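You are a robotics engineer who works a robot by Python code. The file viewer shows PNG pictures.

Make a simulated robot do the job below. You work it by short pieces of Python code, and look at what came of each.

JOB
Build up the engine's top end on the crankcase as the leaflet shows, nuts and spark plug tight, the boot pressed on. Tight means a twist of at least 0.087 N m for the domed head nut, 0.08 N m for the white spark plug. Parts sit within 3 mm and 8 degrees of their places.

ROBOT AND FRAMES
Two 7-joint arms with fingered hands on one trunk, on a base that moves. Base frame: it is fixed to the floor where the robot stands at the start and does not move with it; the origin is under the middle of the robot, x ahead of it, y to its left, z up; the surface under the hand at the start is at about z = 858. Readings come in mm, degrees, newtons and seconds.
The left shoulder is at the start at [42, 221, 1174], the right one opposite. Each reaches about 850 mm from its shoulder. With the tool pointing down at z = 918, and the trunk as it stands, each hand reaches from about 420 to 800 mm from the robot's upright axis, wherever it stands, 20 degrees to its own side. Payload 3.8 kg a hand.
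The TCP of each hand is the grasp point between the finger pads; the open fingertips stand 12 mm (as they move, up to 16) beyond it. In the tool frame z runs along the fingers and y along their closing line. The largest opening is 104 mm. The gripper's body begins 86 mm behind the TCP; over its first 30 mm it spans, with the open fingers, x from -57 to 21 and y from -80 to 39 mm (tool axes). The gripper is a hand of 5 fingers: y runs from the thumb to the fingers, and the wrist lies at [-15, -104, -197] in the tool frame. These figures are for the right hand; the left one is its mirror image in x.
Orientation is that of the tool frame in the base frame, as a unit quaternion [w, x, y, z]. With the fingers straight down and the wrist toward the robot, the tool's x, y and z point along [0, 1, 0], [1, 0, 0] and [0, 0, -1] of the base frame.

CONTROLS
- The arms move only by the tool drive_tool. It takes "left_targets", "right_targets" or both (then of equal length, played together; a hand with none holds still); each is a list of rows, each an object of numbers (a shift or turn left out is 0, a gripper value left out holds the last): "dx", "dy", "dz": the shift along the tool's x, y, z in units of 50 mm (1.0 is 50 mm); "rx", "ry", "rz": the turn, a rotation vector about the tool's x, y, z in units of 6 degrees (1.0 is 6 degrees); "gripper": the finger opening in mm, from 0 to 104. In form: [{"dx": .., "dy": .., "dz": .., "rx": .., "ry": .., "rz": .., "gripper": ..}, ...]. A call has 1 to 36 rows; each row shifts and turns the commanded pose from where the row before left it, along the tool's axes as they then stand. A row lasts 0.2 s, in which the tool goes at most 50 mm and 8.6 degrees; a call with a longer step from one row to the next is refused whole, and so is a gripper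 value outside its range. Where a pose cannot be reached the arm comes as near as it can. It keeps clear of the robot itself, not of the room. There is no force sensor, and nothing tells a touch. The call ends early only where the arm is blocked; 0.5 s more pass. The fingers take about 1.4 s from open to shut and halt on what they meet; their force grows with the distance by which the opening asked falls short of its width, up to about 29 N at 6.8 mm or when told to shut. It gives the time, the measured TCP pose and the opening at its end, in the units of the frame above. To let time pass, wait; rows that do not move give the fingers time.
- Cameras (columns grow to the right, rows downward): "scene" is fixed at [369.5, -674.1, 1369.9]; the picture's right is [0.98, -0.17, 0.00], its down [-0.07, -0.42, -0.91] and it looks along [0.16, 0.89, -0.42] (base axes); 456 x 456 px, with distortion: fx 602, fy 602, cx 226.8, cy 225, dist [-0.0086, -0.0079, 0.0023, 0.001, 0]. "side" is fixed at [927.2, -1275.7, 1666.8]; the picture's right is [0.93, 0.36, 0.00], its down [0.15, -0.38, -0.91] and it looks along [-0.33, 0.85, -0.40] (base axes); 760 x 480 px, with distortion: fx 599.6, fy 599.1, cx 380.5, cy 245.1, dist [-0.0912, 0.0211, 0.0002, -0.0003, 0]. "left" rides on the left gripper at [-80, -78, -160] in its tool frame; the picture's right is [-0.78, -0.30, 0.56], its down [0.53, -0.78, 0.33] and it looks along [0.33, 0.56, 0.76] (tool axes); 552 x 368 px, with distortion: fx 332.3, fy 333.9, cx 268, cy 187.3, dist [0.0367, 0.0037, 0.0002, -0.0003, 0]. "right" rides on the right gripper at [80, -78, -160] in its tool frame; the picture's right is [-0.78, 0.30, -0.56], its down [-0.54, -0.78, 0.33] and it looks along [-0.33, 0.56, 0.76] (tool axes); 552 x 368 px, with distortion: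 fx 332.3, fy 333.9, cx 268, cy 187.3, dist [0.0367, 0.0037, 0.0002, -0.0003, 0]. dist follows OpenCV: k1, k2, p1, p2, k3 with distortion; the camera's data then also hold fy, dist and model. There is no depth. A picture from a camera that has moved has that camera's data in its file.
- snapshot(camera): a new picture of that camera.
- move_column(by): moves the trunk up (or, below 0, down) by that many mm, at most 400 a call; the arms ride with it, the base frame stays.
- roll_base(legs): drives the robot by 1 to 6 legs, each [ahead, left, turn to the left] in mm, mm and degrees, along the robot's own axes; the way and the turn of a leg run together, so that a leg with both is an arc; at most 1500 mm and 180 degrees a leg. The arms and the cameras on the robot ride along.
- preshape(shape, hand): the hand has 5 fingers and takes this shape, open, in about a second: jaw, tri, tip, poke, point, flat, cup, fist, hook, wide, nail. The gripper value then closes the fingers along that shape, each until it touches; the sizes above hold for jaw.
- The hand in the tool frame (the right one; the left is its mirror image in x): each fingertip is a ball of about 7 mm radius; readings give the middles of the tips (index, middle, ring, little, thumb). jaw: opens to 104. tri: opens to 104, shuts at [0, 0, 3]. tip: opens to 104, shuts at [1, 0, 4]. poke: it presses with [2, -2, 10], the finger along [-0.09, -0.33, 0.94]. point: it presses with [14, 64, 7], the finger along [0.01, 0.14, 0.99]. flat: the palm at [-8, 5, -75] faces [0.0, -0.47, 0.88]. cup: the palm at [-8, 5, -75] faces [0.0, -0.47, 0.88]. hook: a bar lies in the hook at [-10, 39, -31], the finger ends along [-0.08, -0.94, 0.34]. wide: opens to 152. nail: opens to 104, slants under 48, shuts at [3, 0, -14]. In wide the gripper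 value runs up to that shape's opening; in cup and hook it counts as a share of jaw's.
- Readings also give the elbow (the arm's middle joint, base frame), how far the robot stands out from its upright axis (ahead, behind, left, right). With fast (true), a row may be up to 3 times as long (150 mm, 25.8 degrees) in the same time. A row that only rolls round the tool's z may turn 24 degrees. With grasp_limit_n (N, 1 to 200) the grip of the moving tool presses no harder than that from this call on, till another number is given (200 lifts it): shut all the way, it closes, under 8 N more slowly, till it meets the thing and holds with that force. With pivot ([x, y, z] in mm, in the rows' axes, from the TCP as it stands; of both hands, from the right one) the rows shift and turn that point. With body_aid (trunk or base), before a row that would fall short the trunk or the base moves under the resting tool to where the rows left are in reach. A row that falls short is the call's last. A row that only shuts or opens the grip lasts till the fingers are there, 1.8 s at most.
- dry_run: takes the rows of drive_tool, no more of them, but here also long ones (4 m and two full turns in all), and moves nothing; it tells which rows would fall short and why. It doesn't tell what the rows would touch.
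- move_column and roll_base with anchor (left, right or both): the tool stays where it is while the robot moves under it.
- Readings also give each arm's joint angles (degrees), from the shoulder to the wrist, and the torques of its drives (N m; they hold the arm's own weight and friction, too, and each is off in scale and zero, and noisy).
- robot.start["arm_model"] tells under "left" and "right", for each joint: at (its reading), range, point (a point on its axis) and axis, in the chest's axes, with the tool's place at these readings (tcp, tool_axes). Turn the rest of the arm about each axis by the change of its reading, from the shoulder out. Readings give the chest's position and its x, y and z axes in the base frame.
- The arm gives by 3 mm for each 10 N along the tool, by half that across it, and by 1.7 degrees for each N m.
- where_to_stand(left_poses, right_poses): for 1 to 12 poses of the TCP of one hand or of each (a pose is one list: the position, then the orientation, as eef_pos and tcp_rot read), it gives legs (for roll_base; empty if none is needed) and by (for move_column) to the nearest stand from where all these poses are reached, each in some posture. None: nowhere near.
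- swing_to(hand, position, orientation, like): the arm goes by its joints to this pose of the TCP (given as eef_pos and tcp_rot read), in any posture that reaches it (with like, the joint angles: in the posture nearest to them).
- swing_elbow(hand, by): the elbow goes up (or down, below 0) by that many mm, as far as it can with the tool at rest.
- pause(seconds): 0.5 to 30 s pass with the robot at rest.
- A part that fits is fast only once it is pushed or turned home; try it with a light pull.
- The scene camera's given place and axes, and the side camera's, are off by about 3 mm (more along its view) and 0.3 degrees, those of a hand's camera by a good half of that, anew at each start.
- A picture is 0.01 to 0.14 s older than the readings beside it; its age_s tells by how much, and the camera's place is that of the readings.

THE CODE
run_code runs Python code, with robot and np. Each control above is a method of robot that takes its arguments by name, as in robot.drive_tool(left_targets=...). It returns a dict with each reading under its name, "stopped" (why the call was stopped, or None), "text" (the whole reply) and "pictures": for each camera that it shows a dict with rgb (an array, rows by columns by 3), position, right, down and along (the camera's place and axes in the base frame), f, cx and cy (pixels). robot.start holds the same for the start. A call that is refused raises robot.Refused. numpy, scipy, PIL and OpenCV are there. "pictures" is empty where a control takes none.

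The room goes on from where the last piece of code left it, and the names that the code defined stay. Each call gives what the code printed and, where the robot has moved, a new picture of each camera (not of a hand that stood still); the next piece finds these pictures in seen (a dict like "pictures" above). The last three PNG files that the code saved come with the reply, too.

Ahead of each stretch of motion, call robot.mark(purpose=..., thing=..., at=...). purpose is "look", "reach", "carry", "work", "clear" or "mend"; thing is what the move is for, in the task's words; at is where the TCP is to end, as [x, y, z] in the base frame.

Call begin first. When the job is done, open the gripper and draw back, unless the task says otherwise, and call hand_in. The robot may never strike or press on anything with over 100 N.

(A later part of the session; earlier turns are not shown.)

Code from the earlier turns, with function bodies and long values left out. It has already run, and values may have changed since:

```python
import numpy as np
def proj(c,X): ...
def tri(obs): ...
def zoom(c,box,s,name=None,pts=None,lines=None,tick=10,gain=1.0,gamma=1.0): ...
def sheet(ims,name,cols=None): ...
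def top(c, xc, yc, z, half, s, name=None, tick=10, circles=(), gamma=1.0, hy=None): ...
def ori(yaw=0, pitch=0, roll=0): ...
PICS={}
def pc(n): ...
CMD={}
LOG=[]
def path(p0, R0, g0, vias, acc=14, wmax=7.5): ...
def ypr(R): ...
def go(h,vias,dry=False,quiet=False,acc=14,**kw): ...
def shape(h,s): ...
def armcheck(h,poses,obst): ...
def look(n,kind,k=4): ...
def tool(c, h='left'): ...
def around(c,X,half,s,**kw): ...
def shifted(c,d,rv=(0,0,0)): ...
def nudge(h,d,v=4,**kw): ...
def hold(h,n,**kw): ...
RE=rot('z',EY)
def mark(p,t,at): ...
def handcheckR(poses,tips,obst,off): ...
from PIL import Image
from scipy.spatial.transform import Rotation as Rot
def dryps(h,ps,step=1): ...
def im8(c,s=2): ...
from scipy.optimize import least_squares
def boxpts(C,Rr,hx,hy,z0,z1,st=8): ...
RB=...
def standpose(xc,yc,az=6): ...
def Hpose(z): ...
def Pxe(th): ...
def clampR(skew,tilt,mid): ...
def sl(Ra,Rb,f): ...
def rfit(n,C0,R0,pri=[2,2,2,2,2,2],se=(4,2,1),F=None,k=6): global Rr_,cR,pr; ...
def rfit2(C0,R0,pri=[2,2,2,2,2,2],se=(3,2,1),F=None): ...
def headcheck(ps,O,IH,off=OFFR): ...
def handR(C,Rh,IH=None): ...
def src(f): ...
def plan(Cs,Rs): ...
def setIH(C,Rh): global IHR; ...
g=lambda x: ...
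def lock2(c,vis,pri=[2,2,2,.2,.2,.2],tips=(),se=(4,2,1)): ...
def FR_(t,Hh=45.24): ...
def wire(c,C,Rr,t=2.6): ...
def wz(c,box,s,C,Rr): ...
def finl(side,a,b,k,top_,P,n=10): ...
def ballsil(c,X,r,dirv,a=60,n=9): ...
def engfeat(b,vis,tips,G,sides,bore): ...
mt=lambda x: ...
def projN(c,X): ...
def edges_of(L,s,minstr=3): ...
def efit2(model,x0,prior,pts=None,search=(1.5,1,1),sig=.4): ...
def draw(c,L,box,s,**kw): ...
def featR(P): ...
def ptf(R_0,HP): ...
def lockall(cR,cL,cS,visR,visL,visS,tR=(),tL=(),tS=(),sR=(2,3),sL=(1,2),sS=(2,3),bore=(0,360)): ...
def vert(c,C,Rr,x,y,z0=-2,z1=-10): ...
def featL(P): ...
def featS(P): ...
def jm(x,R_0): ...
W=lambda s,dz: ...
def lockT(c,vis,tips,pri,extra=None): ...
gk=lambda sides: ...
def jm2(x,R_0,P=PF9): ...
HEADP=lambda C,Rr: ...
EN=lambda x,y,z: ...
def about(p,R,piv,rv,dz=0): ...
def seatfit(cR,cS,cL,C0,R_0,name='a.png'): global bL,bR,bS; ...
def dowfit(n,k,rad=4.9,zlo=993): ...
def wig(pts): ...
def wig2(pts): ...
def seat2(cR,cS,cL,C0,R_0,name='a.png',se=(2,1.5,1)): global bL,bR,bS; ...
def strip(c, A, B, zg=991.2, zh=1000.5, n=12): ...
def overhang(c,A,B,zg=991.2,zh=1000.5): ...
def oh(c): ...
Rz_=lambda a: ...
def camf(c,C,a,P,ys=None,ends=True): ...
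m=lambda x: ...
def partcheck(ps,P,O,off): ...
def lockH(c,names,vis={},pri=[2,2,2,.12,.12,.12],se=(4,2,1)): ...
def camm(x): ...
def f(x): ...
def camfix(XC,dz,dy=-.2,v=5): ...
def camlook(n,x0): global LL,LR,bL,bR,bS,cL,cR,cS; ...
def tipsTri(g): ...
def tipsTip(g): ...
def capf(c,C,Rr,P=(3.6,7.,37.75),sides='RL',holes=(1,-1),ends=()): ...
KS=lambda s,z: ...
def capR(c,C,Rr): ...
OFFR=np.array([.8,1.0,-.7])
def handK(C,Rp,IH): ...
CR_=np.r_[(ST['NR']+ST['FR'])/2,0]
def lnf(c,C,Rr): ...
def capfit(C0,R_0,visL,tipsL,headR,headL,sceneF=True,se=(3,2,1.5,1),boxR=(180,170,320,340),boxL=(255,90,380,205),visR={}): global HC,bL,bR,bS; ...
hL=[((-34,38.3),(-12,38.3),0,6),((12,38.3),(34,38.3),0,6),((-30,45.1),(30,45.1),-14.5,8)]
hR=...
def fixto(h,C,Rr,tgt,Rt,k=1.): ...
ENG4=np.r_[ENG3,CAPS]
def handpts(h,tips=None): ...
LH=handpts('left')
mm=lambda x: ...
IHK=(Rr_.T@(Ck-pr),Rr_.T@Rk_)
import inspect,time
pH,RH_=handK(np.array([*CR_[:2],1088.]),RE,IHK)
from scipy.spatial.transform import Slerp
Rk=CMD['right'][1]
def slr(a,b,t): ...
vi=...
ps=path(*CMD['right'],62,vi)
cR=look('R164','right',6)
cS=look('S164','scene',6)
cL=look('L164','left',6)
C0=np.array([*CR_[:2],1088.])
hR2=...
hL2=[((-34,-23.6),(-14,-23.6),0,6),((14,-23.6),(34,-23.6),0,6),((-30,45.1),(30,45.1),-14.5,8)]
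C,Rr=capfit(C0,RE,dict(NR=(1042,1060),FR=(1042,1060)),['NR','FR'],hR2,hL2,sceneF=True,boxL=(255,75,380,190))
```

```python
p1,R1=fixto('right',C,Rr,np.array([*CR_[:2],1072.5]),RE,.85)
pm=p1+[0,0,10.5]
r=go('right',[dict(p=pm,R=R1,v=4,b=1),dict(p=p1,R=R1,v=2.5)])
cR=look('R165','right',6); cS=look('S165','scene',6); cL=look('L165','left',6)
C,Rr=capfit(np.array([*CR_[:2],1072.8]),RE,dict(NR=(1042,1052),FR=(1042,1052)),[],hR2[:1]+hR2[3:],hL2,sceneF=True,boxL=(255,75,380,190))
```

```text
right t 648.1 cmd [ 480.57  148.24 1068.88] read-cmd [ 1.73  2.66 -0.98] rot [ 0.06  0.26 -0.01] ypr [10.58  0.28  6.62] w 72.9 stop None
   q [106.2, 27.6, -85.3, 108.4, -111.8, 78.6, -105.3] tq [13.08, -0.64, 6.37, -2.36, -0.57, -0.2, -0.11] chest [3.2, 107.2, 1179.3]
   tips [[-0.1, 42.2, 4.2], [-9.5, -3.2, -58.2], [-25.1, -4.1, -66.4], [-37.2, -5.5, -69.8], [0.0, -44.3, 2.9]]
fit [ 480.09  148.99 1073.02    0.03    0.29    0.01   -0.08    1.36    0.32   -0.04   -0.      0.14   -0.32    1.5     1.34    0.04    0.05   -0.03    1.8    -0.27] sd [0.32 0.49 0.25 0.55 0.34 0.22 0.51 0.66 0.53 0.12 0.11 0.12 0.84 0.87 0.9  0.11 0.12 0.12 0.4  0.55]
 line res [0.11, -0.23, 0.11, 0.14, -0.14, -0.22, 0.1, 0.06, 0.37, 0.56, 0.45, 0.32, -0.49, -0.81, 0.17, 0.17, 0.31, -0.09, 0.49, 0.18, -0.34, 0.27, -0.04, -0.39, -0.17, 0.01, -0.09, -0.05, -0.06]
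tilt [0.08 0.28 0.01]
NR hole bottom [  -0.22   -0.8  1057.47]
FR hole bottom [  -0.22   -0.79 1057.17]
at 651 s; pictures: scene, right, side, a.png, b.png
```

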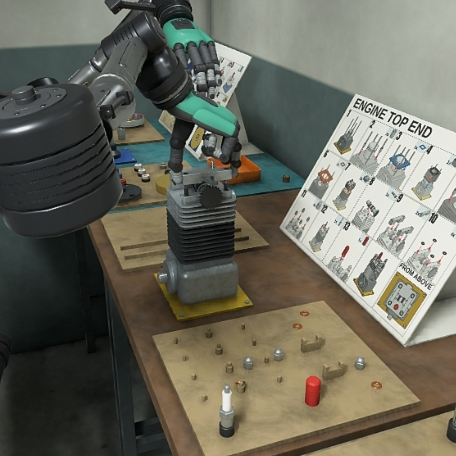

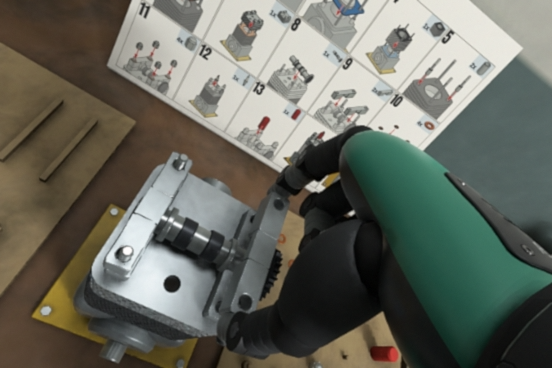

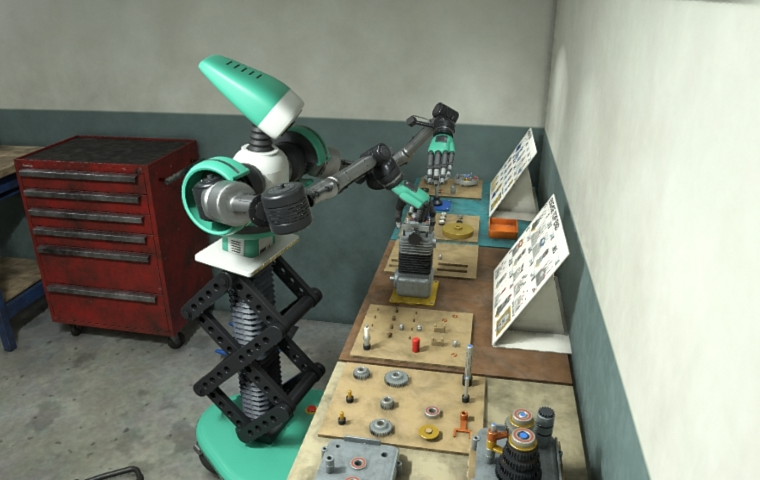

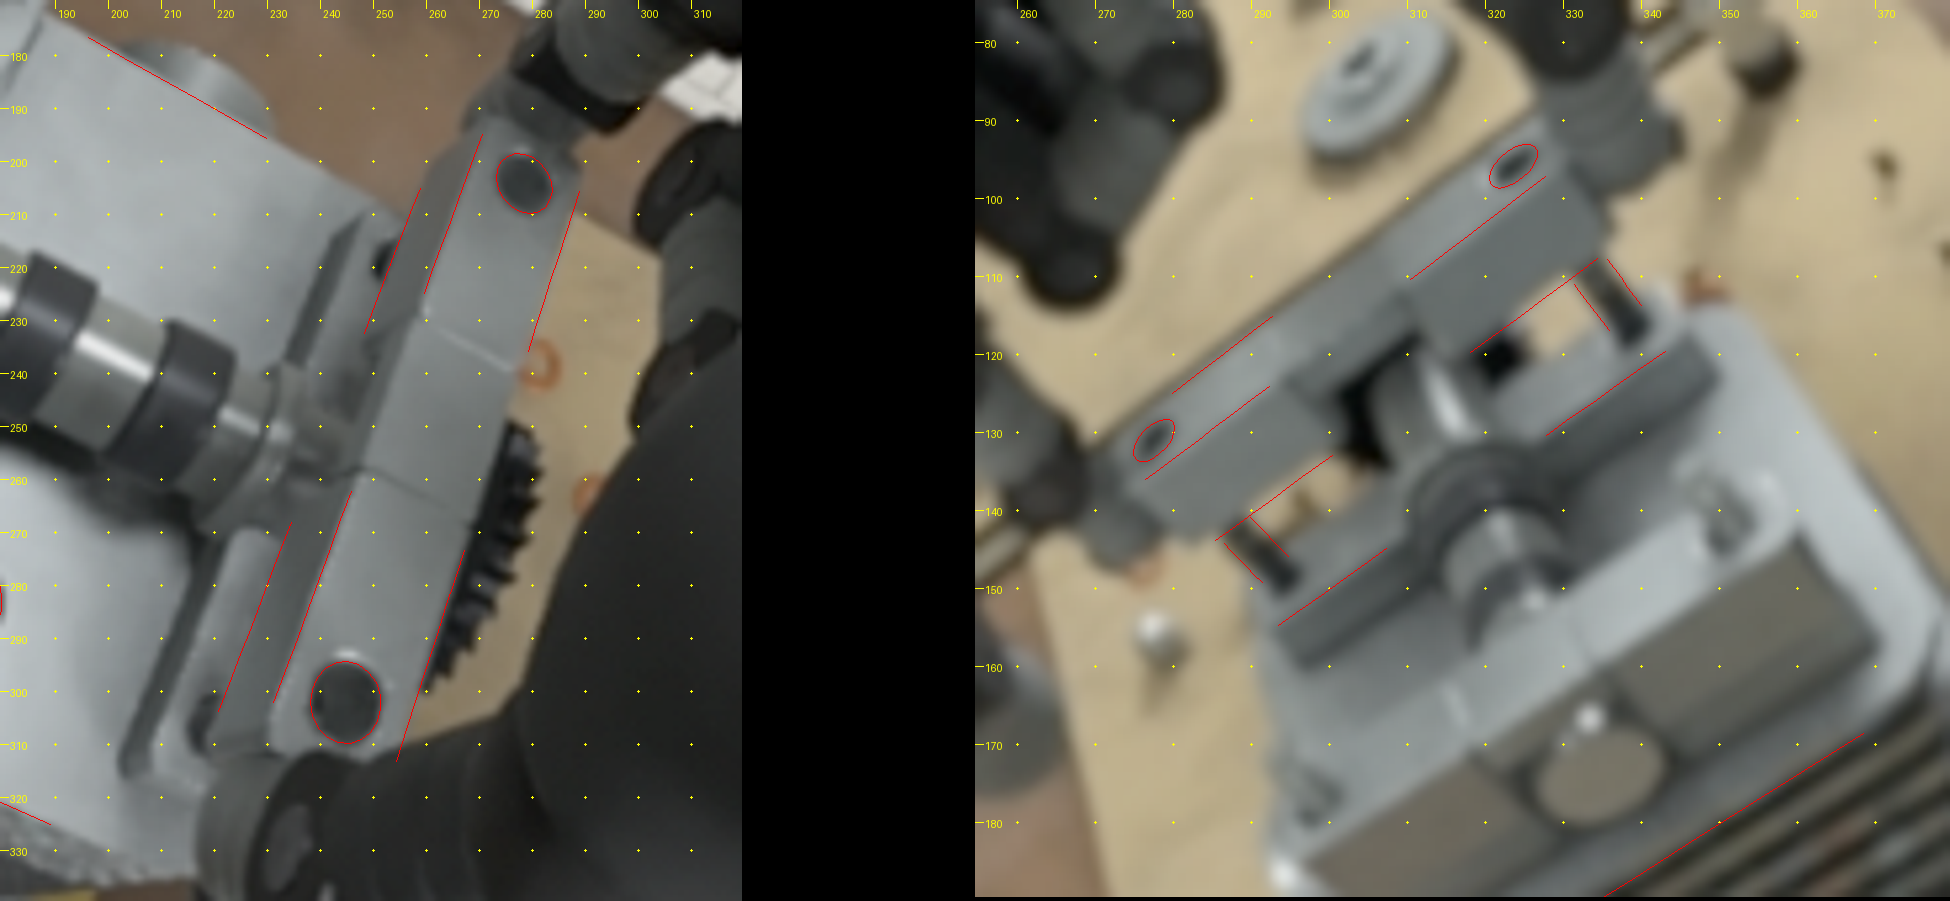

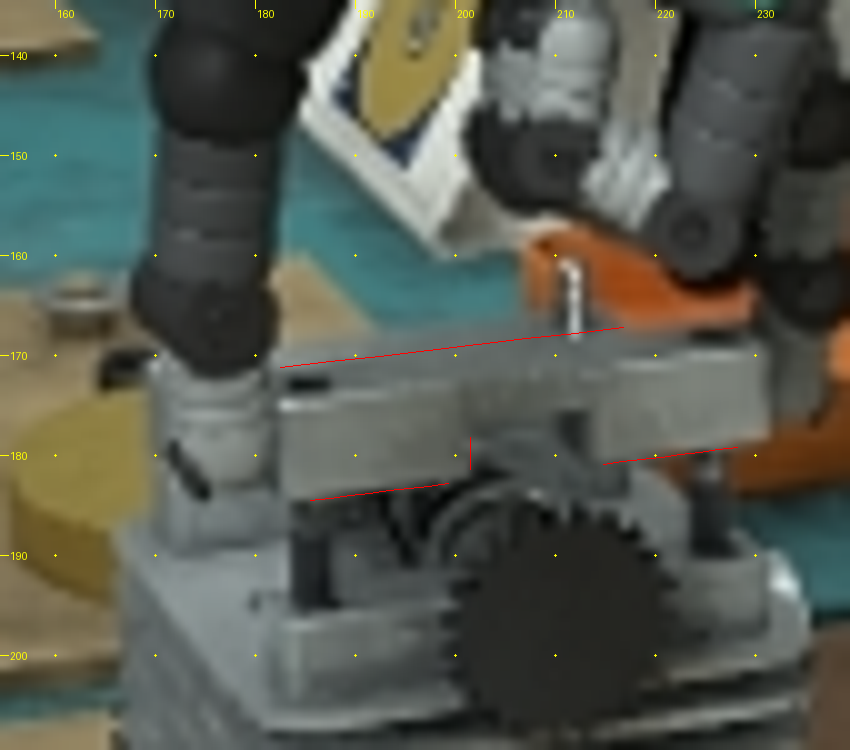

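```python
r=nudge('right',[0,0,-20.0],v=4)
cR=look('R166','right',6); cS=look('S166','scene',6); cL=look('L166','left',6)
Cc=np.array([*CR_[:2],1053.7])
L=capR(shifted(cR,[-.08,1.36,.32],[0,0,.14]),Cc,RE)
sheet([draw(cR,[],(180,170,320,340),5.3,gamma=.7),draw(cL,[],(255,90,380,205),7.8,gamma=.7)],'a.png'); draw(cS,[],(155,145,240,220),10).save('b.png')
```

```text
right t 654.1 cmd [ 480.57  148.24 1048.88] read-cmd [0.23 2.26 0.62] rot [ 0.15  0.19 -0.01] ypr [10.58  0.19  6.69] w 72.4 stop None
   q [104.6, 27.6, -86.8, 109.2, -114.2, 77.3, -104.0] tq [12.18, -1.02, 5.63, -1.5, -0.35, -0.26, -0.14] chest [3.1, 106.9, 1179.3]
   tips [[-0.1, 42.2, 4.2], [-9.5, -3.2, -58.2], [-25.1, -4.1, -66.4], [-37.2, -5.5, -69.8], [-1.2, -43.9, 2.7]]
at 657 s; pictures: scene, right, side, a.png, b.png
```

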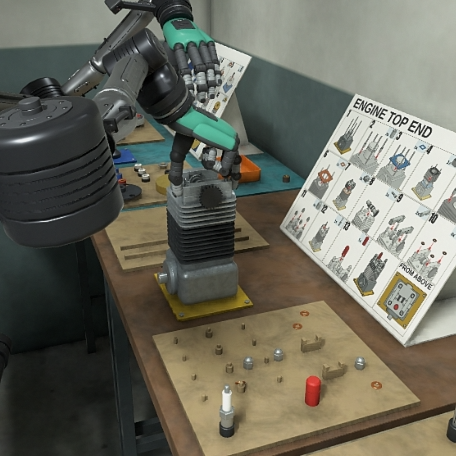

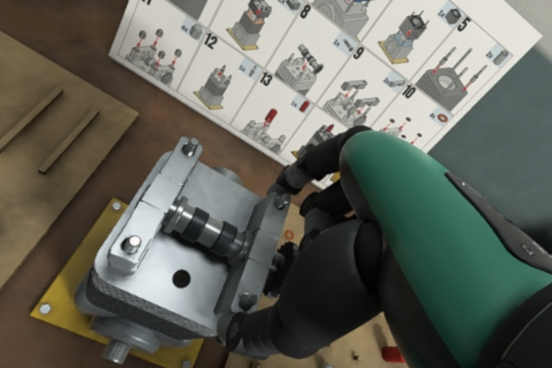

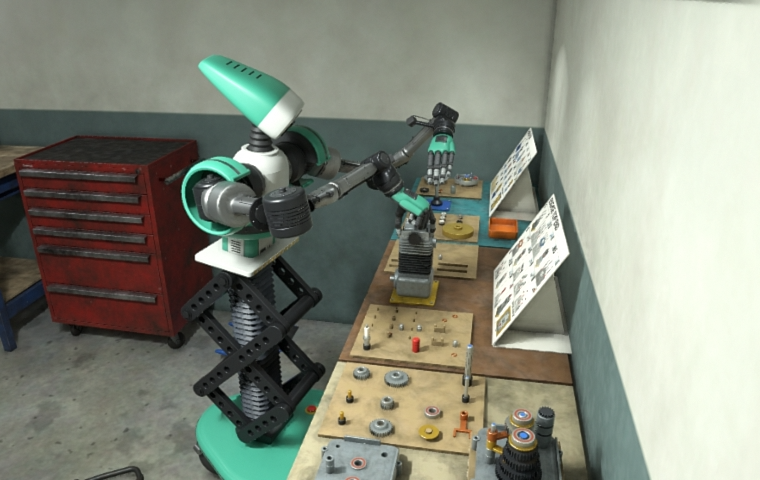

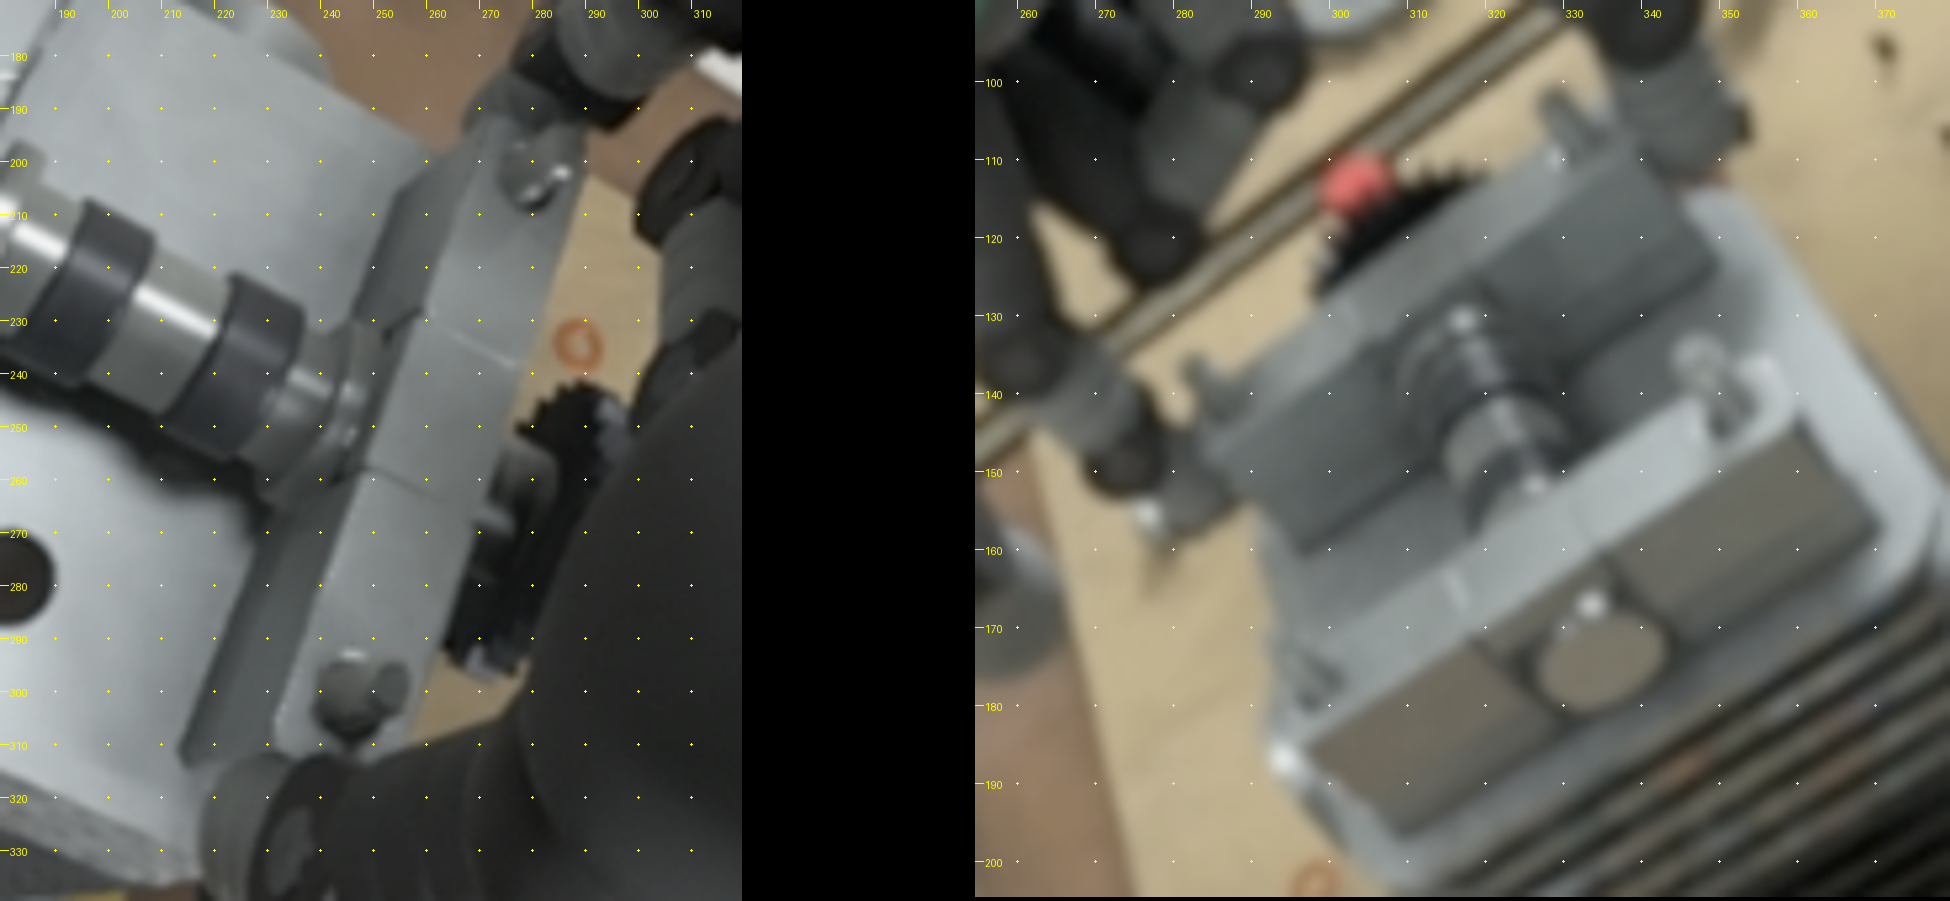

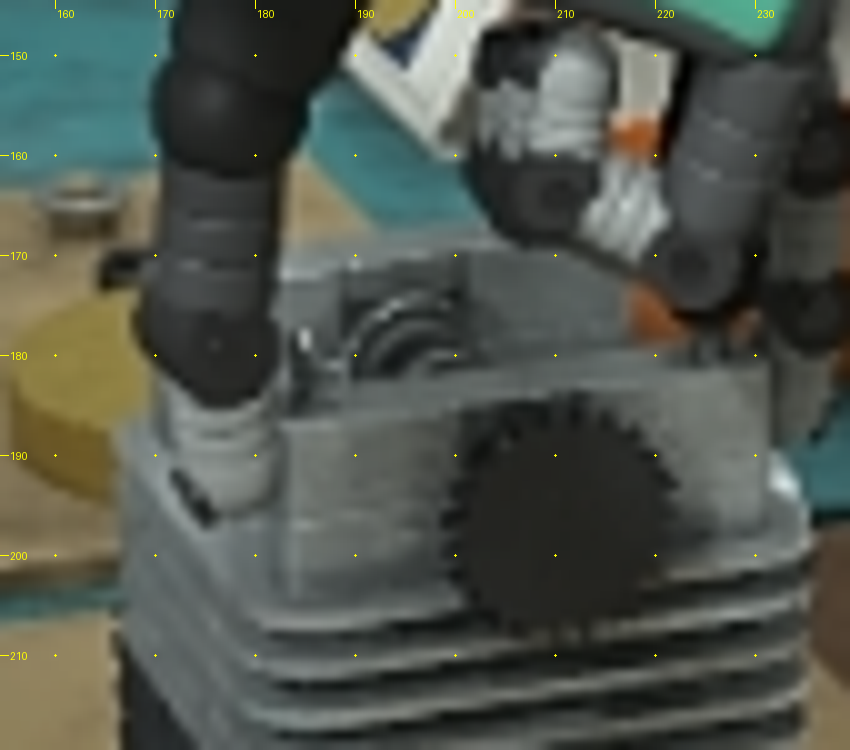

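```python
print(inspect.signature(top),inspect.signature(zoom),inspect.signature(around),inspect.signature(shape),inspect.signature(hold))
WS=dict(w1=(619.8,74.7),w2=(599.4,43.8),w3=(663.5,-100.7),w4=(490,-75))
ims=[]
for k,xy in WS.items():
    best=[]
    for n in PICS:
        if n[0] in 'RL':
            try: c=pc(n)
            except Exception: continue
            P=np.array([*xy,859.]); d=(P-c['position'])@np.array(c['along'])
            if d<50: continue
            u,v=proj(c,P)
            if 10<u<540 and 10<v<358:
                pix=c['rgb'][int(v)-8:int(v)+9,int(u)-8:int(u)+9].astype(float); o=((pix[...,0]-pix[...,2]>70)&(pix[...,0]>1.35*pix[...,1])).sum()
                if o>8: best.append((round(d),n,int(o)))
    print(k,sorted(best)[:8])
```

```text
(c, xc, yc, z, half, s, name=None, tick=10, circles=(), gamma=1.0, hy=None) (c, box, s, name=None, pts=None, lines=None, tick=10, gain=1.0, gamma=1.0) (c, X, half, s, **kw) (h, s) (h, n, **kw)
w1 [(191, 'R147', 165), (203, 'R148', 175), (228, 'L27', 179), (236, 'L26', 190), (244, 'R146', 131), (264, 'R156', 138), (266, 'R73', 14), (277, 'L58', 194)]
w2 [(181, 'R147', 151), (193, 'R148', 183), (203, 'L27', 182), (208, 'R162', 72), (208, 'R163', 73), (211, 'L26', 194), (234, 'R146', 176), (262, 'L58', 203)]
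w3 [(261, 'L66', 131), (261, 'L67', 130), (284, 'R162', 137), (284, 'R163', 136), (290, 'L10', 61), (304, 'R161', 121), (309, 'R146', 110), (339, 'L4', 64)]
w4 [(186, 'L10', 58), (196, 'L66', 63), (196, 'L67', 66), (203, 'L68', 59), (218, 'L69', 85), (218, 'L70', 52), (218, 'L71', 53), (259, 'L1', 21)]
at 657 s; pictures: none, as the robot has not moved
```

```python
ims=[]
for k,ns in dict(w1=['R147','L27'],w2=['R147','R148','L27'],w3=['L66','R163'],w4=['L10','L66','L69','S155','S166']).items():
    for n in ns:
        c=pc(n); ims.append(around(c,np.array([*WS[k],860.]),22 if n[0]!='S' else 16,10 if n[0]!='S' else 13.7))
sheet(ims,'a.png',4)
top(pc('S166'),570,-30,859,140,3.4,'b.png')
```

```text
at 657 s; pictures: a.png, b.png
```

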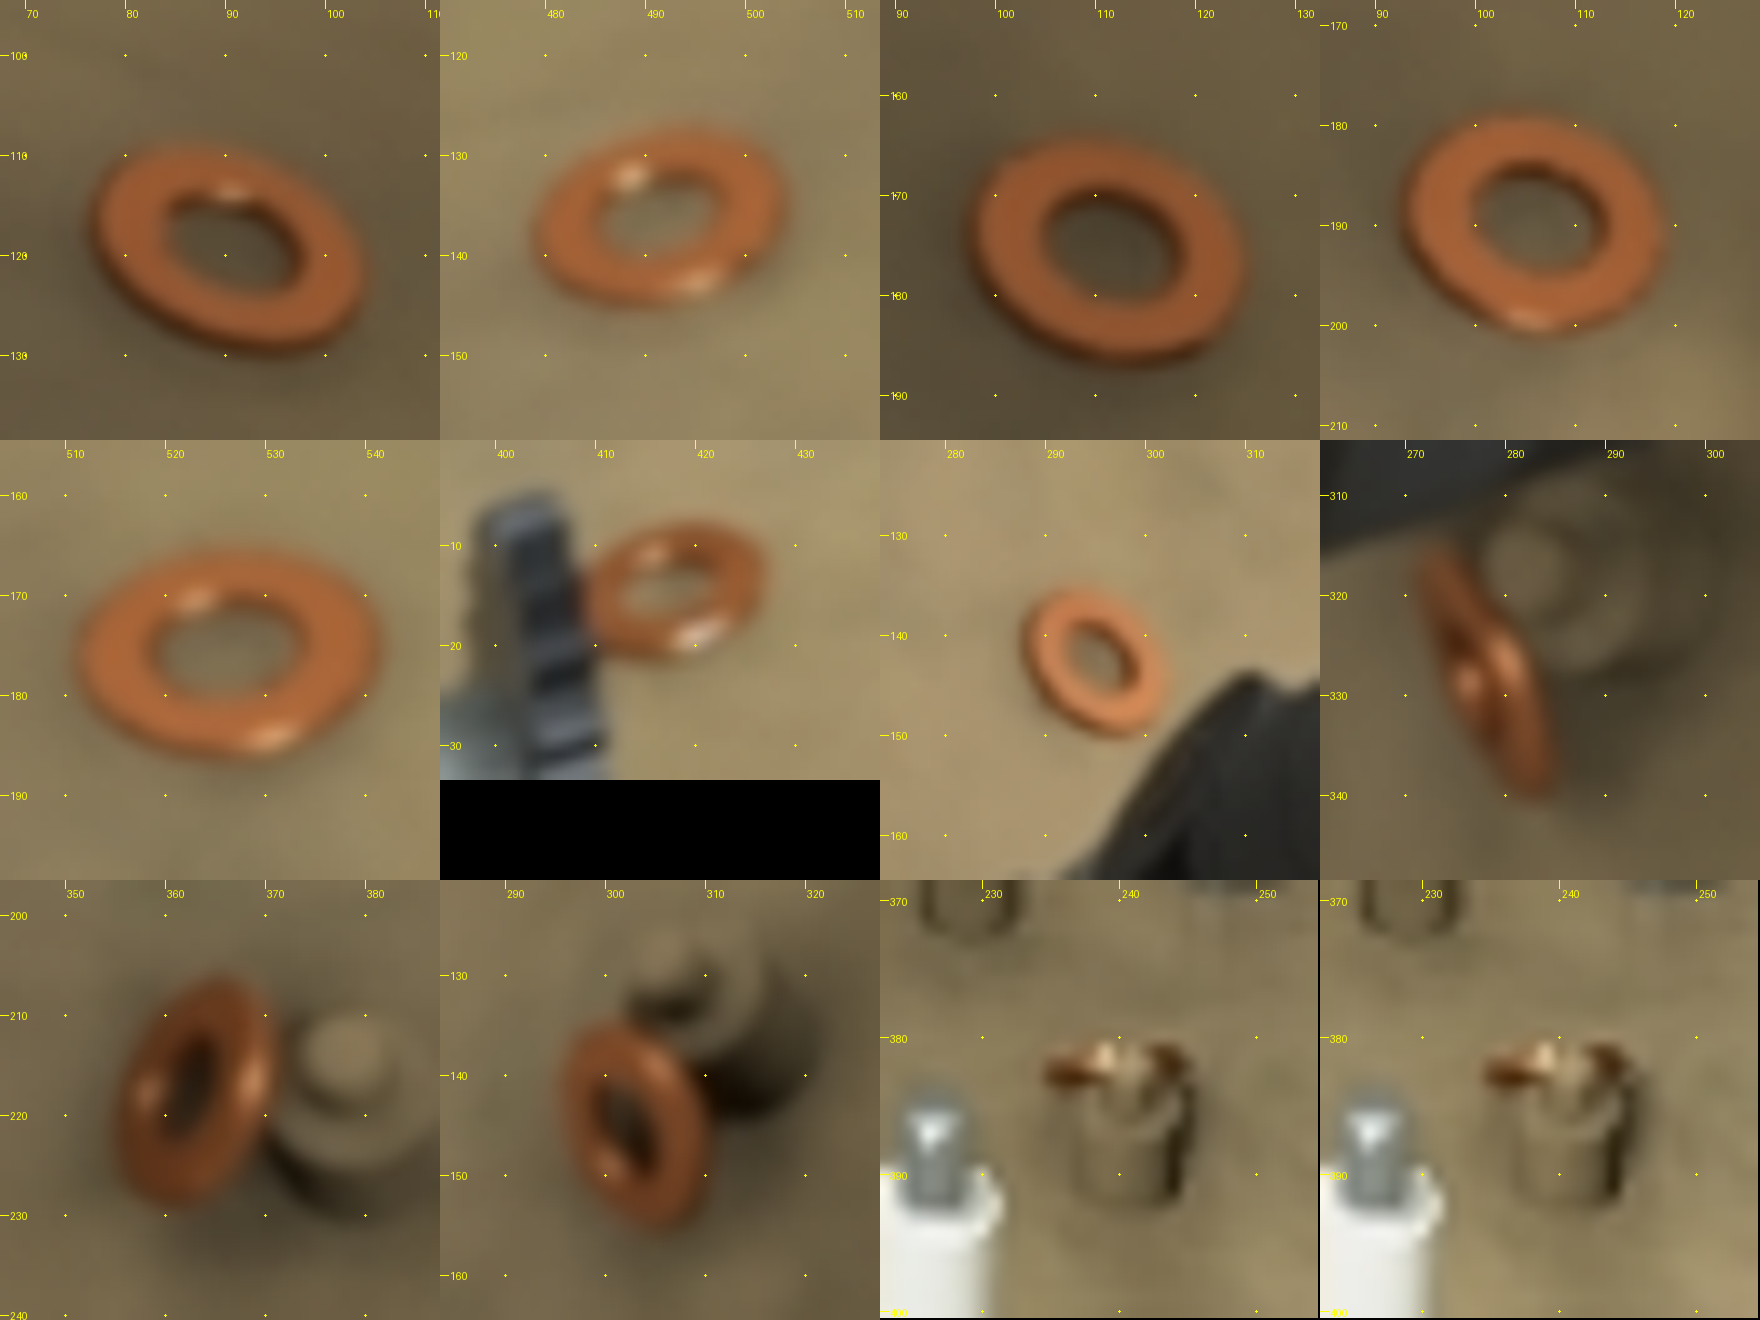

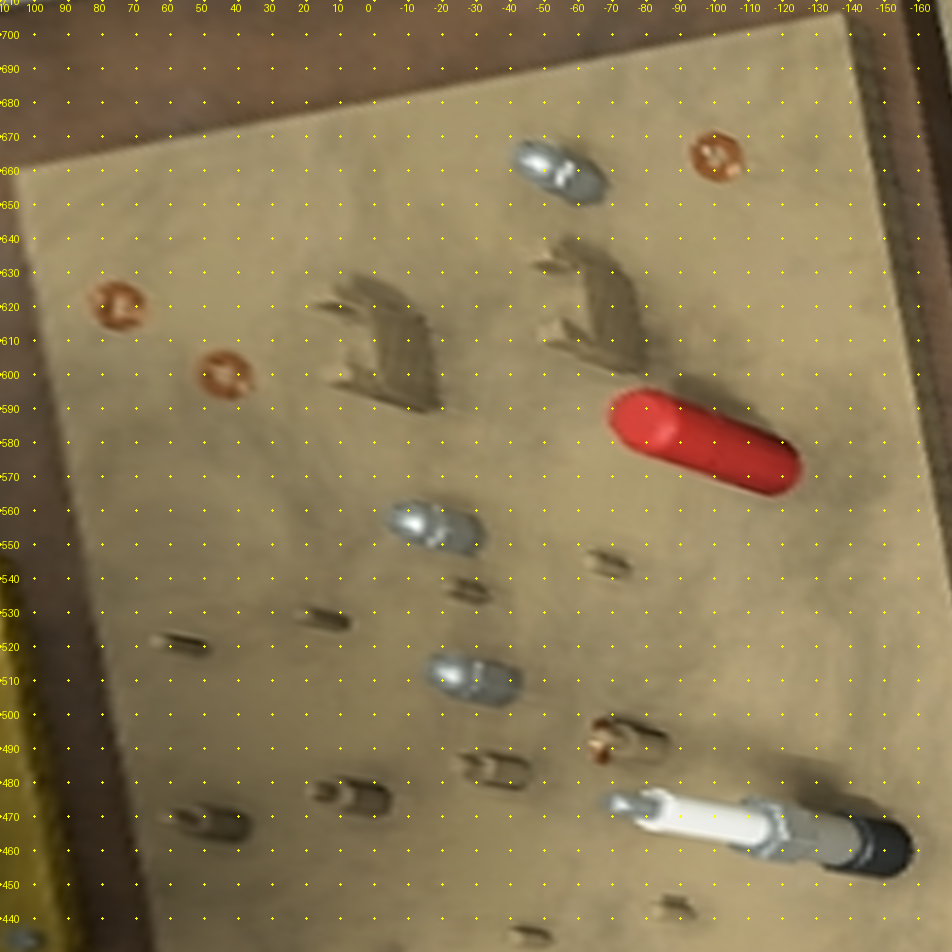

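```python
def omask(c):
    a=c['rgb'].astype(float); return (a[...,0]-a[...,1])/(a[...,0]+a[...,1]+1)
def wpts(C,n,ro,ri,t,k=72):
    n=n/np.linalg.norm(n); u=np.cross(n,[.3,.9,.1]); u/=np.linalg.norm(u); v=np.cross(n,u); a=np.linspace(0,2*np.pi,k,endpoint=False); D=np.outer(np.cos(a),u)+np.outer(np.sin(a),v)
    return D,n
import cv2
def wrender(c,C,n,ro,ri,t,box,ss=8,blur=.8):
    D,n=wpts(C,n,ro,ri,t); W,H=(box[2]-box[0])*ss,(box[3]-box[1])*ss
    def P(r,z): return np.round(((projN(c,C+D*r+n*z)-box[:2]+.5)*ss-.5)*16).astype(np.int32)
    e=min(.35,t/2-.01)
    o=np.zeros((H,W),np.uint8); cv2.fillConvexPoly(o,cv2.convexHull(np.vstack([P(ro,t/2-e),P(ro,-t/2+e),P(ro-e,t/2),P(ro-e,-t/2)])),255,cv2.LINE_AA,4)
    h=np.full((H,W),255,np.uint8)
    for r_,z in((ri,t/2-e),(ri,-t/2+e),(ri+e,t/2),(ri+e,-t/2)):
        m=np.zeros((H,W),np.uint8); cv2.fillConvexPoly(m,cv2.convexHull(P(r_,z)),255,cv2.LINE_AA,4); h=np.minimum(h,m)
    im=o.astype(np.float32)/255*(1-h.astype(np.float32)/255); im=cv2.GaussianBlur(im,(0,0),blur*ss)
    return cv2.resize(im,(box[2]-box[0],box[3]-box[1]),interpolation=cv2.INTER_AREA)
def wres(c,C,n,dims,box,mask=None):
    m=wrender(c,C,n,*dims,box); a=omask(c)[box[1]:box[3],box[0]:box[2]]
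    w=np.ones_like(m) if mask is None else mask
    A=np.c_[m.ravel(),np.ones(m.size)]*w.reshape(-1,1); k=np.linalg.lstsq(A,(a*w).ravel(),rcond=None)[0]
    return (A@k-(a*w).ravel())/max(abs(k[0]),.05)
def boxof(c,C,h):
    u,v=proj(c,C); return np.array([max(0,int(u-h)),max(0,int(v-h)),min(c['rgb'].shape[1],int(u+h)),min(c['rgb'].shape[0],int(v+h))])
for k,n in [('w1','R147'),('w1','R148'),('w2','R147'),('w2','R148'),('w1','L27'),('w2','L27'),('w3','R163'),('w3','R146')]:
    c=pc(n); C0_=np.array([*WS[k],859.]); b=boxof(c,C0_,22 if k!='w3' else 11)
    s=least_squares(lambda x:wres(c,np.array([x[0],x[1],858+x[4]/2]),np.array([0,0,1.]),x[2:5],b),[*WS[k],7,3.6,1.6],diff_step=None,x_scale=1,jac=lambda x:np.array([(wres(c,np.array([y[0],y[1],858+y[4]/2]),np.array([0,0,1.]),y[2:5],b)-wres(c,np.array([z[0],z[1],858+z[4]/2]),np.array([0,0,1.]),z[2:5],b))/.2 for y,z in[(x+.1*e,x-.1*e) for e in np.eye(5)]]).T)
    print(k,n,s.x.round(2),round(s.cost,2))
```

```text
w1 R147 [619.49  73.94   6.99   3.04   1.62] 2.24
w1 R148 [619.99  75.69   6.98   3.01   1.64] 2.51
w2 R147 [599.29  43.01   7.08   2.99   1.39] 1.86
w2 R148 [599.73  44.77   7.03   3.05   1.55] 1.76
w1 L27 [621.33  76.34   7.09   2.98   1.14] 3.09
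w2 L27 [600.72  45.06   7.     3.11   1.58] 2.25
w3 R163 [ 664.84 -100.67    6.95    2.7     1.74] 1.22
w3 R146 [ 665.68 -101.62    6.78    3.27    1.17] 1.37
at 657 s; pictures: none, as the robot has not moved
```

```python
def numjac(f,x,st): return np.array([(f(x+s*e)-f(x-s*e))/(2*s) for s,e in zip(st,np.eye(len(x)))]).T
def nvec(az,tilt): az,tilt=np.radians([az,tilt]); return np.array([np.sin(tilt)*np.cos(az),np.sin(tilt)*np.sin(az),np.cos(tilt)])
WD=(7.,3.1,1.55)
ns=['L10','L66','L69']; cs=[pc(n) for n in ns]
C4=tri([(cs[0],(278.2,327.5)),(cs[1],(362.8,217.7)),(cs[2],(303,145))]); print(C4)
C4=np.array(C4[0] if isinstance(C4,tuple) else C4)
bs=[boxof(c,C4,18) for c in cs]
def f4(x): return np.concatenate([wres(c,x[:3]+x[5+3*i:8+3*i],nvec(x[3],x[4]),WD,b) for i,(c,b) in enumerate(zip(cs,bs))]+[x[5:]*.6])
for az in (100,130):
    s=least_squares(f4,np.r_[C4,az,55,np.zeros(9)],jac=lambda x:numjac(f4,x,[.1]*3+[1,1]+[.1]*9)); print(s.x.round(1),s.cost)
W4=s.x[:5].copy()
ims=[]
for n in ns+['S166','R146','R147','R161']:
    c=pc(n); D,nn=wpts(W4[:3],nvec(*W4[3:5]),*WD)
    u,v=proj(c,W4[:3]); print(n,u,v)
    if 0<u<552 and 0<v<456: ims.append(draw(c,[(c,W4[:3]+D*7)],tuple(boxof(c,W4[:3],30)),8))
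sheet(ims,'a.png',4)
```

```text
(array([491.39, -72.66, 860.98]), array([ 1.72,  0.68, -0.41, -0.94, -1.01, -0.33]))
[492.1 -72.5 859.3  87.8  49.3   0.6   1.1   0.7  -0.5  -0.3  -0.6  -0.1  -0.8  -0.1] 32.102079247030005
[492.1 -72.5 859.2  87.9  49.3   0.6   1.1   0.7  -0.5  -0.3  -0.6  -0.1  -0.8  -0.1] 32.09525885419309
L10 280.77197219157813 327.3243710315866
L66 362.4645156588129 216.8623136676414
L69 302.43787907090206 145.6223624268124
S166 240.69141233558088 384.8668457901892
R146 119.2703802940521 496.2453925180323
R147 166.86863425771307 563.2177782056942
R161 406.8528396750636 293.0645578248638
at 657 s; pictures: a.png
```

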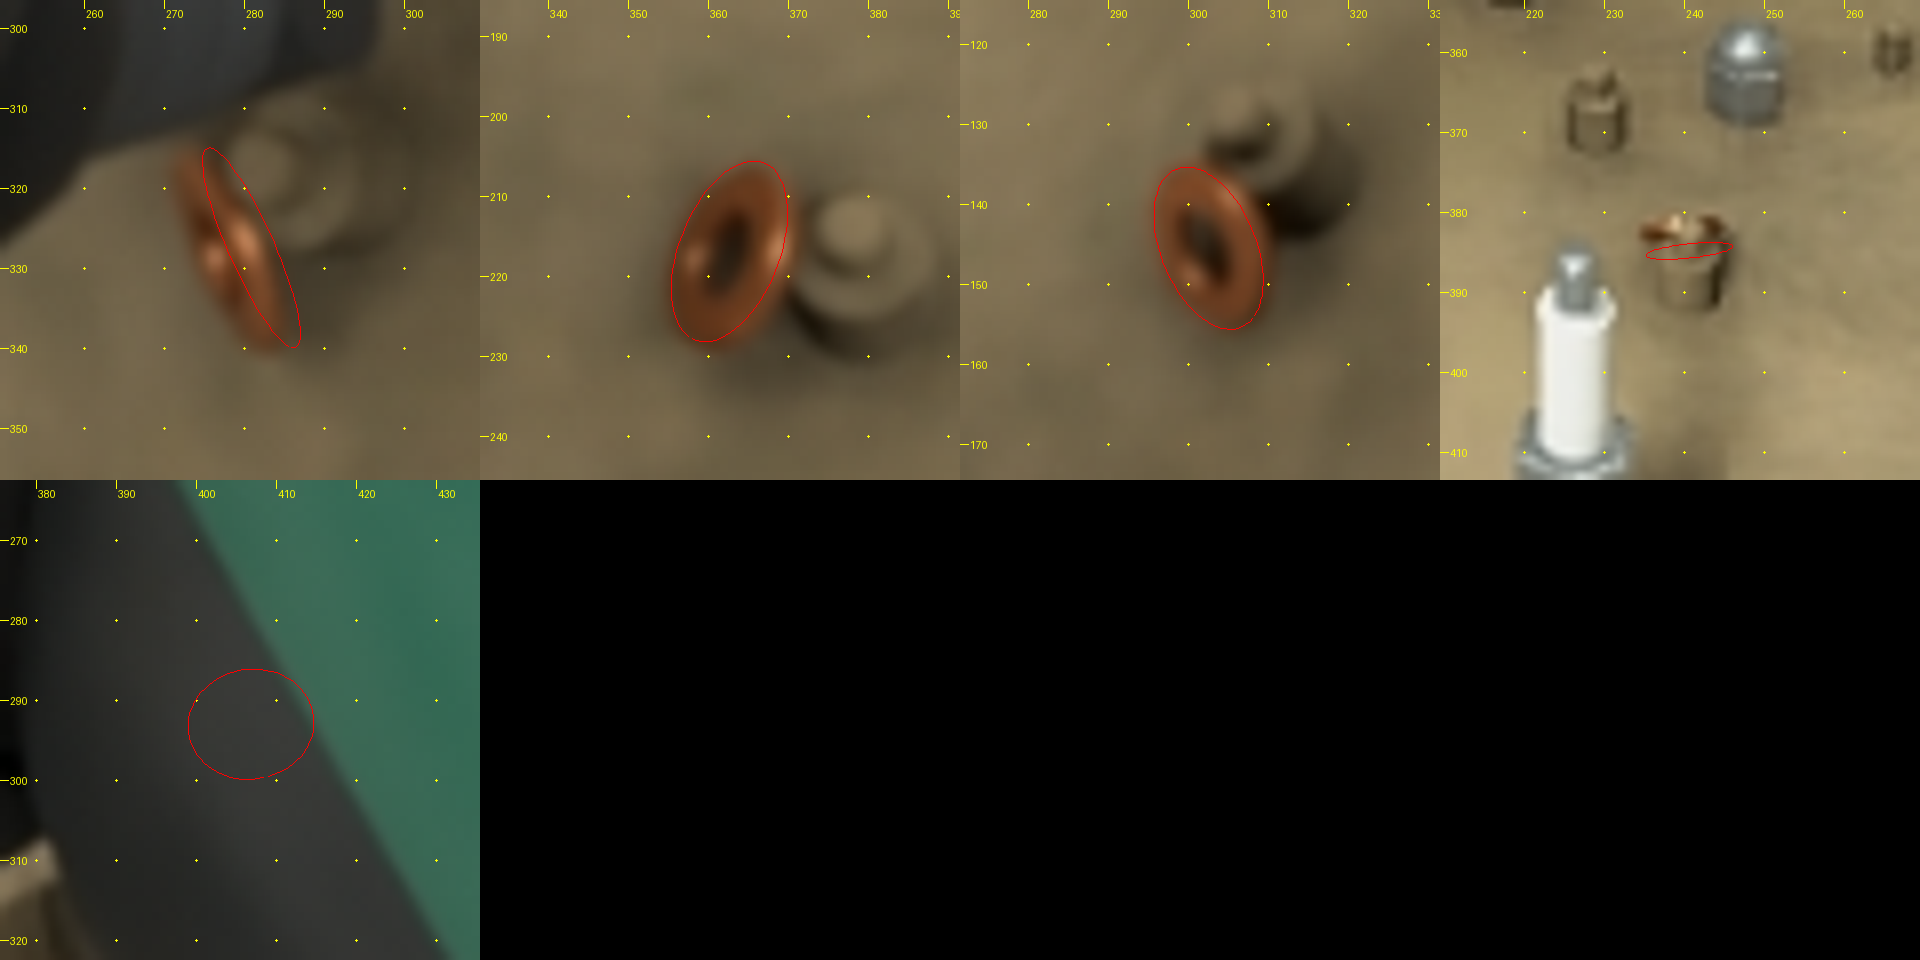

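```python
def cyl(xy,r,z0,z1,n=10,dz=3): a=np.linspace(0,2*np.pi,n,endpoint=False); return np.array([[xy[0]+r*np.cos(t),xy[1]+r*np.sin(t),z] for z in np.linspace(z0,z1,int((z1-z0)/dz)+2) for t in a]+[[*xy,z1]])
capcloud=np.array([EN(x,y,z) for x in np.linspace(-38,38,20) for y in(-38,-31,-24) for z in(1040,1047,1053.6)])
ENG5=np.vstack([ENG4,capcloud])
def tipsNail(g): 
    t=np.array(tipsTip(g),float).copy(); return t
print(np.round(tipsTip(24),1))
for l in LOG:
    r_=l[1][3]
    for h in('left','right'):
        if l[0]==h and r_.get(h+'_shape')=='nail': print(h,l[1][2],np.round(l[1][0][0],1) if False else '',r_[h+'_gripper_width'],r_[h+'_eef_pos'],r_[h+'_fingertips'][0],r_[h+'_fingertips'][4])
```

```text
[[  0.   19.    3.7]
 [ -9.   -3.5 -47. ]
 [-25.   -7.  -55. ]
 [-36.   -9.  -62. ]
 [  0.  -20.    2.5]]
Traceback (most recent call last):
  File "code340", line 8, in <module>
    r_=l[1][3]
       ~~~~^^^
IndexError: tuple index out of range
at 657 s; pictures: none, as the robot has not moved
```

```python
print([type(e).__name__ for e in LOG[-1]],len(LOG))
for l in LOG:
    r_=[e for e in l if isinstance(e,dict)]
    if not r_: continue
    r_=r_[0]; h=l[0]
    if r_.get(str(h)+'_shape')=='nail': print(h,l[2] if not isinstance(l[2],dict) else '',r_[h+'_gripper_width'],r_[h+'_eef_pos'],np.round(l[1][0],1),r_[h+'_fingertips'][0],r_[h+'_fingertips'][4],r_['time_s'])
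```

```text
['str', 'tuple', 'int', 'dict'] 186
right 20 19.7 [545.3, 64.7, 889.0] [546.6  64.6 890. ] [2.6, 17.6, -13.3] [2.0, -18.2, -16.0] 215.4
right 20 19.7 [547.8, 64.7, 856.4] [550.7  64.1 856.3] [2.6, 17.6, -13.3] [2.0, -18.2, -16.0] 222.9
right 20 19.7 [547.8, 65.7, 852.2] [550.7  64.1 852.3] [2.6, 17.6, -13.3] [2.0, -18.2, -16.0] 227.6
right 20 20.0 [548.5, 65.3, 850.2] [550.7  63.4 850.8] [3.1, 17.3, -13.7] [2.0, -18.2, -16.0] 232.1
right 0 10.9 [549.7, 64.7, 850.5] [550.7  63.4 850.8] [4.4, 10.9, -14.0] [1.9, -13.3, -14.8] 233.0
right 0 5.2 [549.2, 64.3, 873.6] [550.7  63.4 874.8] [3.7, 7.9, -13.0] [3.2, -12.2, -16.8] 236.2
right 0 5.1 [514.0, 166.5, 1078.1] [ 514.8  165.  1077. ] [3.7, 7.9, -13.0] [3.2, -12.2, -16.8] 254.3
right 0 5.1 [512.4, 167.3, 1063.1] [ 513.6  165.9 1063.9] [3.7, 7.9, -13.0] [3.2, -12.2, -16.8] 269.1
right 0 5.0 [512.8, 167.1, 1010.0] [ 512.6  165.4 1010.9] [3.7, 7.9, -13.0] [2.7, -13.0, -14.6] 275.9
right 18 19.1 [513.1, 165.5, 1008.3] [ 512.6  165.4 1010.9] [3.2, 15.7, -13.7] [3.4, -17.2, -14.6] 277.6
right 18 19.1 [404.5, -193.2, 994.2] [ 405. -195.  995.] [3.2, 15.7, -13.7] [3.4, -17.2, -14.6] 290.6
left 28 29.6 [574.4, 366.4, 891.5] [575.5 364.2 890.3] [-1.4, 20.8, -13.7] [-2.7, -23.2, -15.3] 303.7
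left 28 29.5 [577.0, 363.1, 855.7] [577.3 362.  855.7] [-2.0, 21.3, -14.1] [-2.4, -22.1, -15.1] 305.3
left 28 29.5 [576.2, 365.5, 857.7] [576.7 363.5 856.9] [-2.0, 21.3, -14.1] [-2.4, -22.1, -15.1] 305.8
left 0 11.8 [576.0, 365.7, 858.1] [576.7 363.5 856.9] [-4.3, 13.5, -13.6] [-3.1, -14.2, -15.5] 307.6
left 0 11.4 [577.0, 367.5, 872.0] [576.7 363.5 870.9] [-3.6, 11.9, -14.0] [-3.1, -15.2, -14.9] 308.9
left 0 0.2 [562.0, 344.6, 1080.6] [ 562.   343.  1078.9] [-4.5, 2.5, -14.1] [-1.4, -7.4, -16.7] 311.8
left 96 93.4 [549.8, 365.9, 873.3] [549.3 362.5 872.7] [0.0, 54.4, 4.5] [0.8, -55.6, 2.6] 315.6
left 96 93.4 [546.6, 363.5, 868.8] [546.8 361.4 867.7] [-0.2, 55.0, 3.5] [0.8, -55.6, 2.6] 316.7
left 96 93.4 [547.3, 364.1, 869.0] [546.9 362.7 866.7] [-0.2, 55.0, 3.5] [0.8, -55.6, 2.6] 317.4
left 70 80.6 [547.7, 363.8, 869.4] [546.9 362.7 866.7] [0.0, 46.1, 3.9] [0.4, -50.2, 3.0] 318.6
left 70 80.5 [549.3, 364.2, 877.3] [546.9 362.7 877.7] [0.0, 46.1, 3.9] [0.4, -50.2, 3.0] 323.2
left 70 70.7 [474.7, 179.5, 1075.1] [ 473.9  177.6 1074.7] [0.2, 42.4, 2.5] [1.7, -42.9, 2.0] 327.7
left 96 93.6 [527.4, 365.3, 879.9] [525.5 362.5 879. ] [-0.5, 50.4, 4.7] [-0.4, -55.8, 2.2] 330.7
left 96 91.4 [524.9, 366.0, 867.3] [523.9 362.2 864.8] [0.0, 56.1, 3.0] [0.3, -56.8, 2.3] 332.0
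left 74 80.7 [525.1, 363.7, 868.3] [523.9 362.2 864.8] [0.7, 47.7, 4.3] [0.2, -50.8, 1.4] 333.0
left 74 81.8 [523.4, 364.9, 880.5] [523.9 362.2 878.8] [-1.0, 47.8, 4.3] [-1.3, -49.3, 2.9] 335.5
left 74 83.9 [529.2, 360.6, 905.0] [526.9 358.2 904.8] [0.9, 46.7, 3.4] [-1.3, -49.3, 2.9] 338.2
left 74 84.9 [521.8, 350.0, 976.1] [522.9 348.2 974.8] [-0.5, 47.0, 4.0] [-1.3, -49.3, 2.9] 342.1
left 74 85.0 [475.5, 179.4, 1060.5] [ 475.5  178.8 1060.9] [-0.1, 46.2, 4.7] [-0.9, -49.0, 3.5] 344.5
left 74 79.9 [474.7, 180.6, 1063.7] [ 474.2  178.6 1064.5] [0.3, 43.0, 4.3] [0.2, -45.0, 4.4] 345.8
left 60 60.4 [481.2, 217.0, 1104.3] [ 480.  215. 1102.] [0.3, 36.6, -4.4] [-1.2, -37.5, -5.3] 347.3
left 104 91.0 [606.1, 236.7, 915.8] [605.3 234.5 913.4] [-0.2, 58.4, 2.5] [0.4, -59.0, 1.4] 371.1
left 104 91.0 [616.4, 240.7, 884.0] [612.8 238.1 882.7] [-0.2, 58.4, 2.5] [0.4, -59.0, 1.4] 376.6
left 70 87.9 [614.2, 238.6, 885.6] [612.8 238.1 882.7] [0.4, 48.5, 3.8] [-0.6, -51.0, 2.9] 377.9
left 70 87.6 [601.9, 237.3, 913.3] [600.9 236.5 912.7] [0.4, 48.5, 3.8] [-0.5, -50.2, 2.9] 381.3
left 70 87.6 [575.8, 234.1, 923.7] [573.6 232.8 921.9] [0.4, 48.5, 3.8] [0.7, -50.0, 2.4] 383.8
left 70 87.4 [612.7, 239.4, 924.3] [612.3 238.  920.9] [0.4, 48.5, 3.8] [0.3, -49.3, 2.4] 387.5
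left 70 87.1 [579.0, 234.6, 924.8] [577.1 233.2 923.1] [0.6, 49.1, 4.9] [0.2, -50.1, 3.2] 389.5
left 70 85.7 [578.4, 235.9, 923.0] [577.1 233.  921.4] [-0.8, 50.2, 4.2] [0.4, -50.5, 3.8] 392.7
left 70 86.4 [608.0, 237.1, 923.5] [606.7 237.  919.7] [-0.7, 50.3, 4.6] [-0.3, -50.7, 3.4] 395.7
left 104 103.3 [608.5, 238.9, 922.0] [606.7 237.  919.7] [0.4, 58.1, 3.4] [0.1, -58.7, 2.3] 397.8
left 104 103.3 [480.5, 399.7, 1062.9] [ 480.  398. 1062.] [0.4, 58.1, 3.4] [0.1, -58.7, 2.3] 401.5
at 657 s; pictures: none, as the robot has not moved
```

```python
TN=lambda g:np.array([[2.6,g/2+7.6,-13.5],[-9,-3.5,-47],[-25,-7,-55],[-36,-9,-62],[2.,-g/2-8.2,-15.5]])
NX=np.array([2.3,-.3,-5.5])   # nail midpoint in the right tool frame
def pickpose(W,R,h): return np.array([W[0],W[1],858+h])-R@NX-OFFR
WS['w2']=(599.5,43.9); WS['w1']=(619.8,74.8); WS['w3']=(665,-101)
for yw in (20,30,40):
    Rw=ori(yw,0); pw=pickpose(WS['w2'],Rw,14); R0_=CMD['right'][1]
    vi=[dict(p=CMD['right'][0]+[0,0,36],R=R0_,g=104,v=14,b=12),dict(p=np.array([530,95,1085.]),R=slr(R0_,Rw,.4),g=70,v=26,b=35),dict(p=np.array([592,42,985.]),R=slr(R0_,Rw,.9),g=34,v=30,b=35),dict(p=pw+[0,0,30],R=Rw,g=24,v=24,b=10),dict(p=pw,R=Rw,g=24,v=10)]
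    ps=path(*CMD['right'],104,vi); print(yw,len(ps),dryps('right',ps+[(pw-[0,0,16],Rw,24)]).split('\n')[0])
    armcheck('right',ps+[(pw-[0,0,16],Rw,24)],ENG5); print(handcheckR(ps[4:],tipsTip(80),ENG5,OFFR),handcheckR([(pw-[0,0,16],Rw,24)],TN(24),RB,OFFR))
```

```text
20 18 every row is in reach
{'fore': 96, 'wrist': 93, 'cam': 13, 'upper': 356} q [  86.   33.  -96.   86. -125.   49. -133.] e 0.0
(np.float64(26.8), 0, 19, array([ 473.,  128., 1055.])) (np.float64(-3.6), 0, 10, array([610.,   3., 890.]))
30 18 every row is in reach
{'fore': 113, 'wrist': 99, 'cam': 29, 'upper': 359} q [  84.   34.  -94.   84. -117.   45. -150.] e 0.0
(np.float64(28.1), 0, 19, array([ 473.,  128., 1055.])) (np.float64(-0.2), 0, 10, array([610.,   3., 890.]))
40 18 every row is in reach
{'fore': 128, 'wrist': 99, 'cam': 47, 'upper': 358} q [  83.   34.  -91.   81. -107.   43. -169.] e 0.0
(np.float64(29.4), 0, 19, array([ 473.,  128., 1055.])) (np.float64(3.2), 0, 9, array([642.,  21., 874.]))
at 660 s; pictures: scene, side
```

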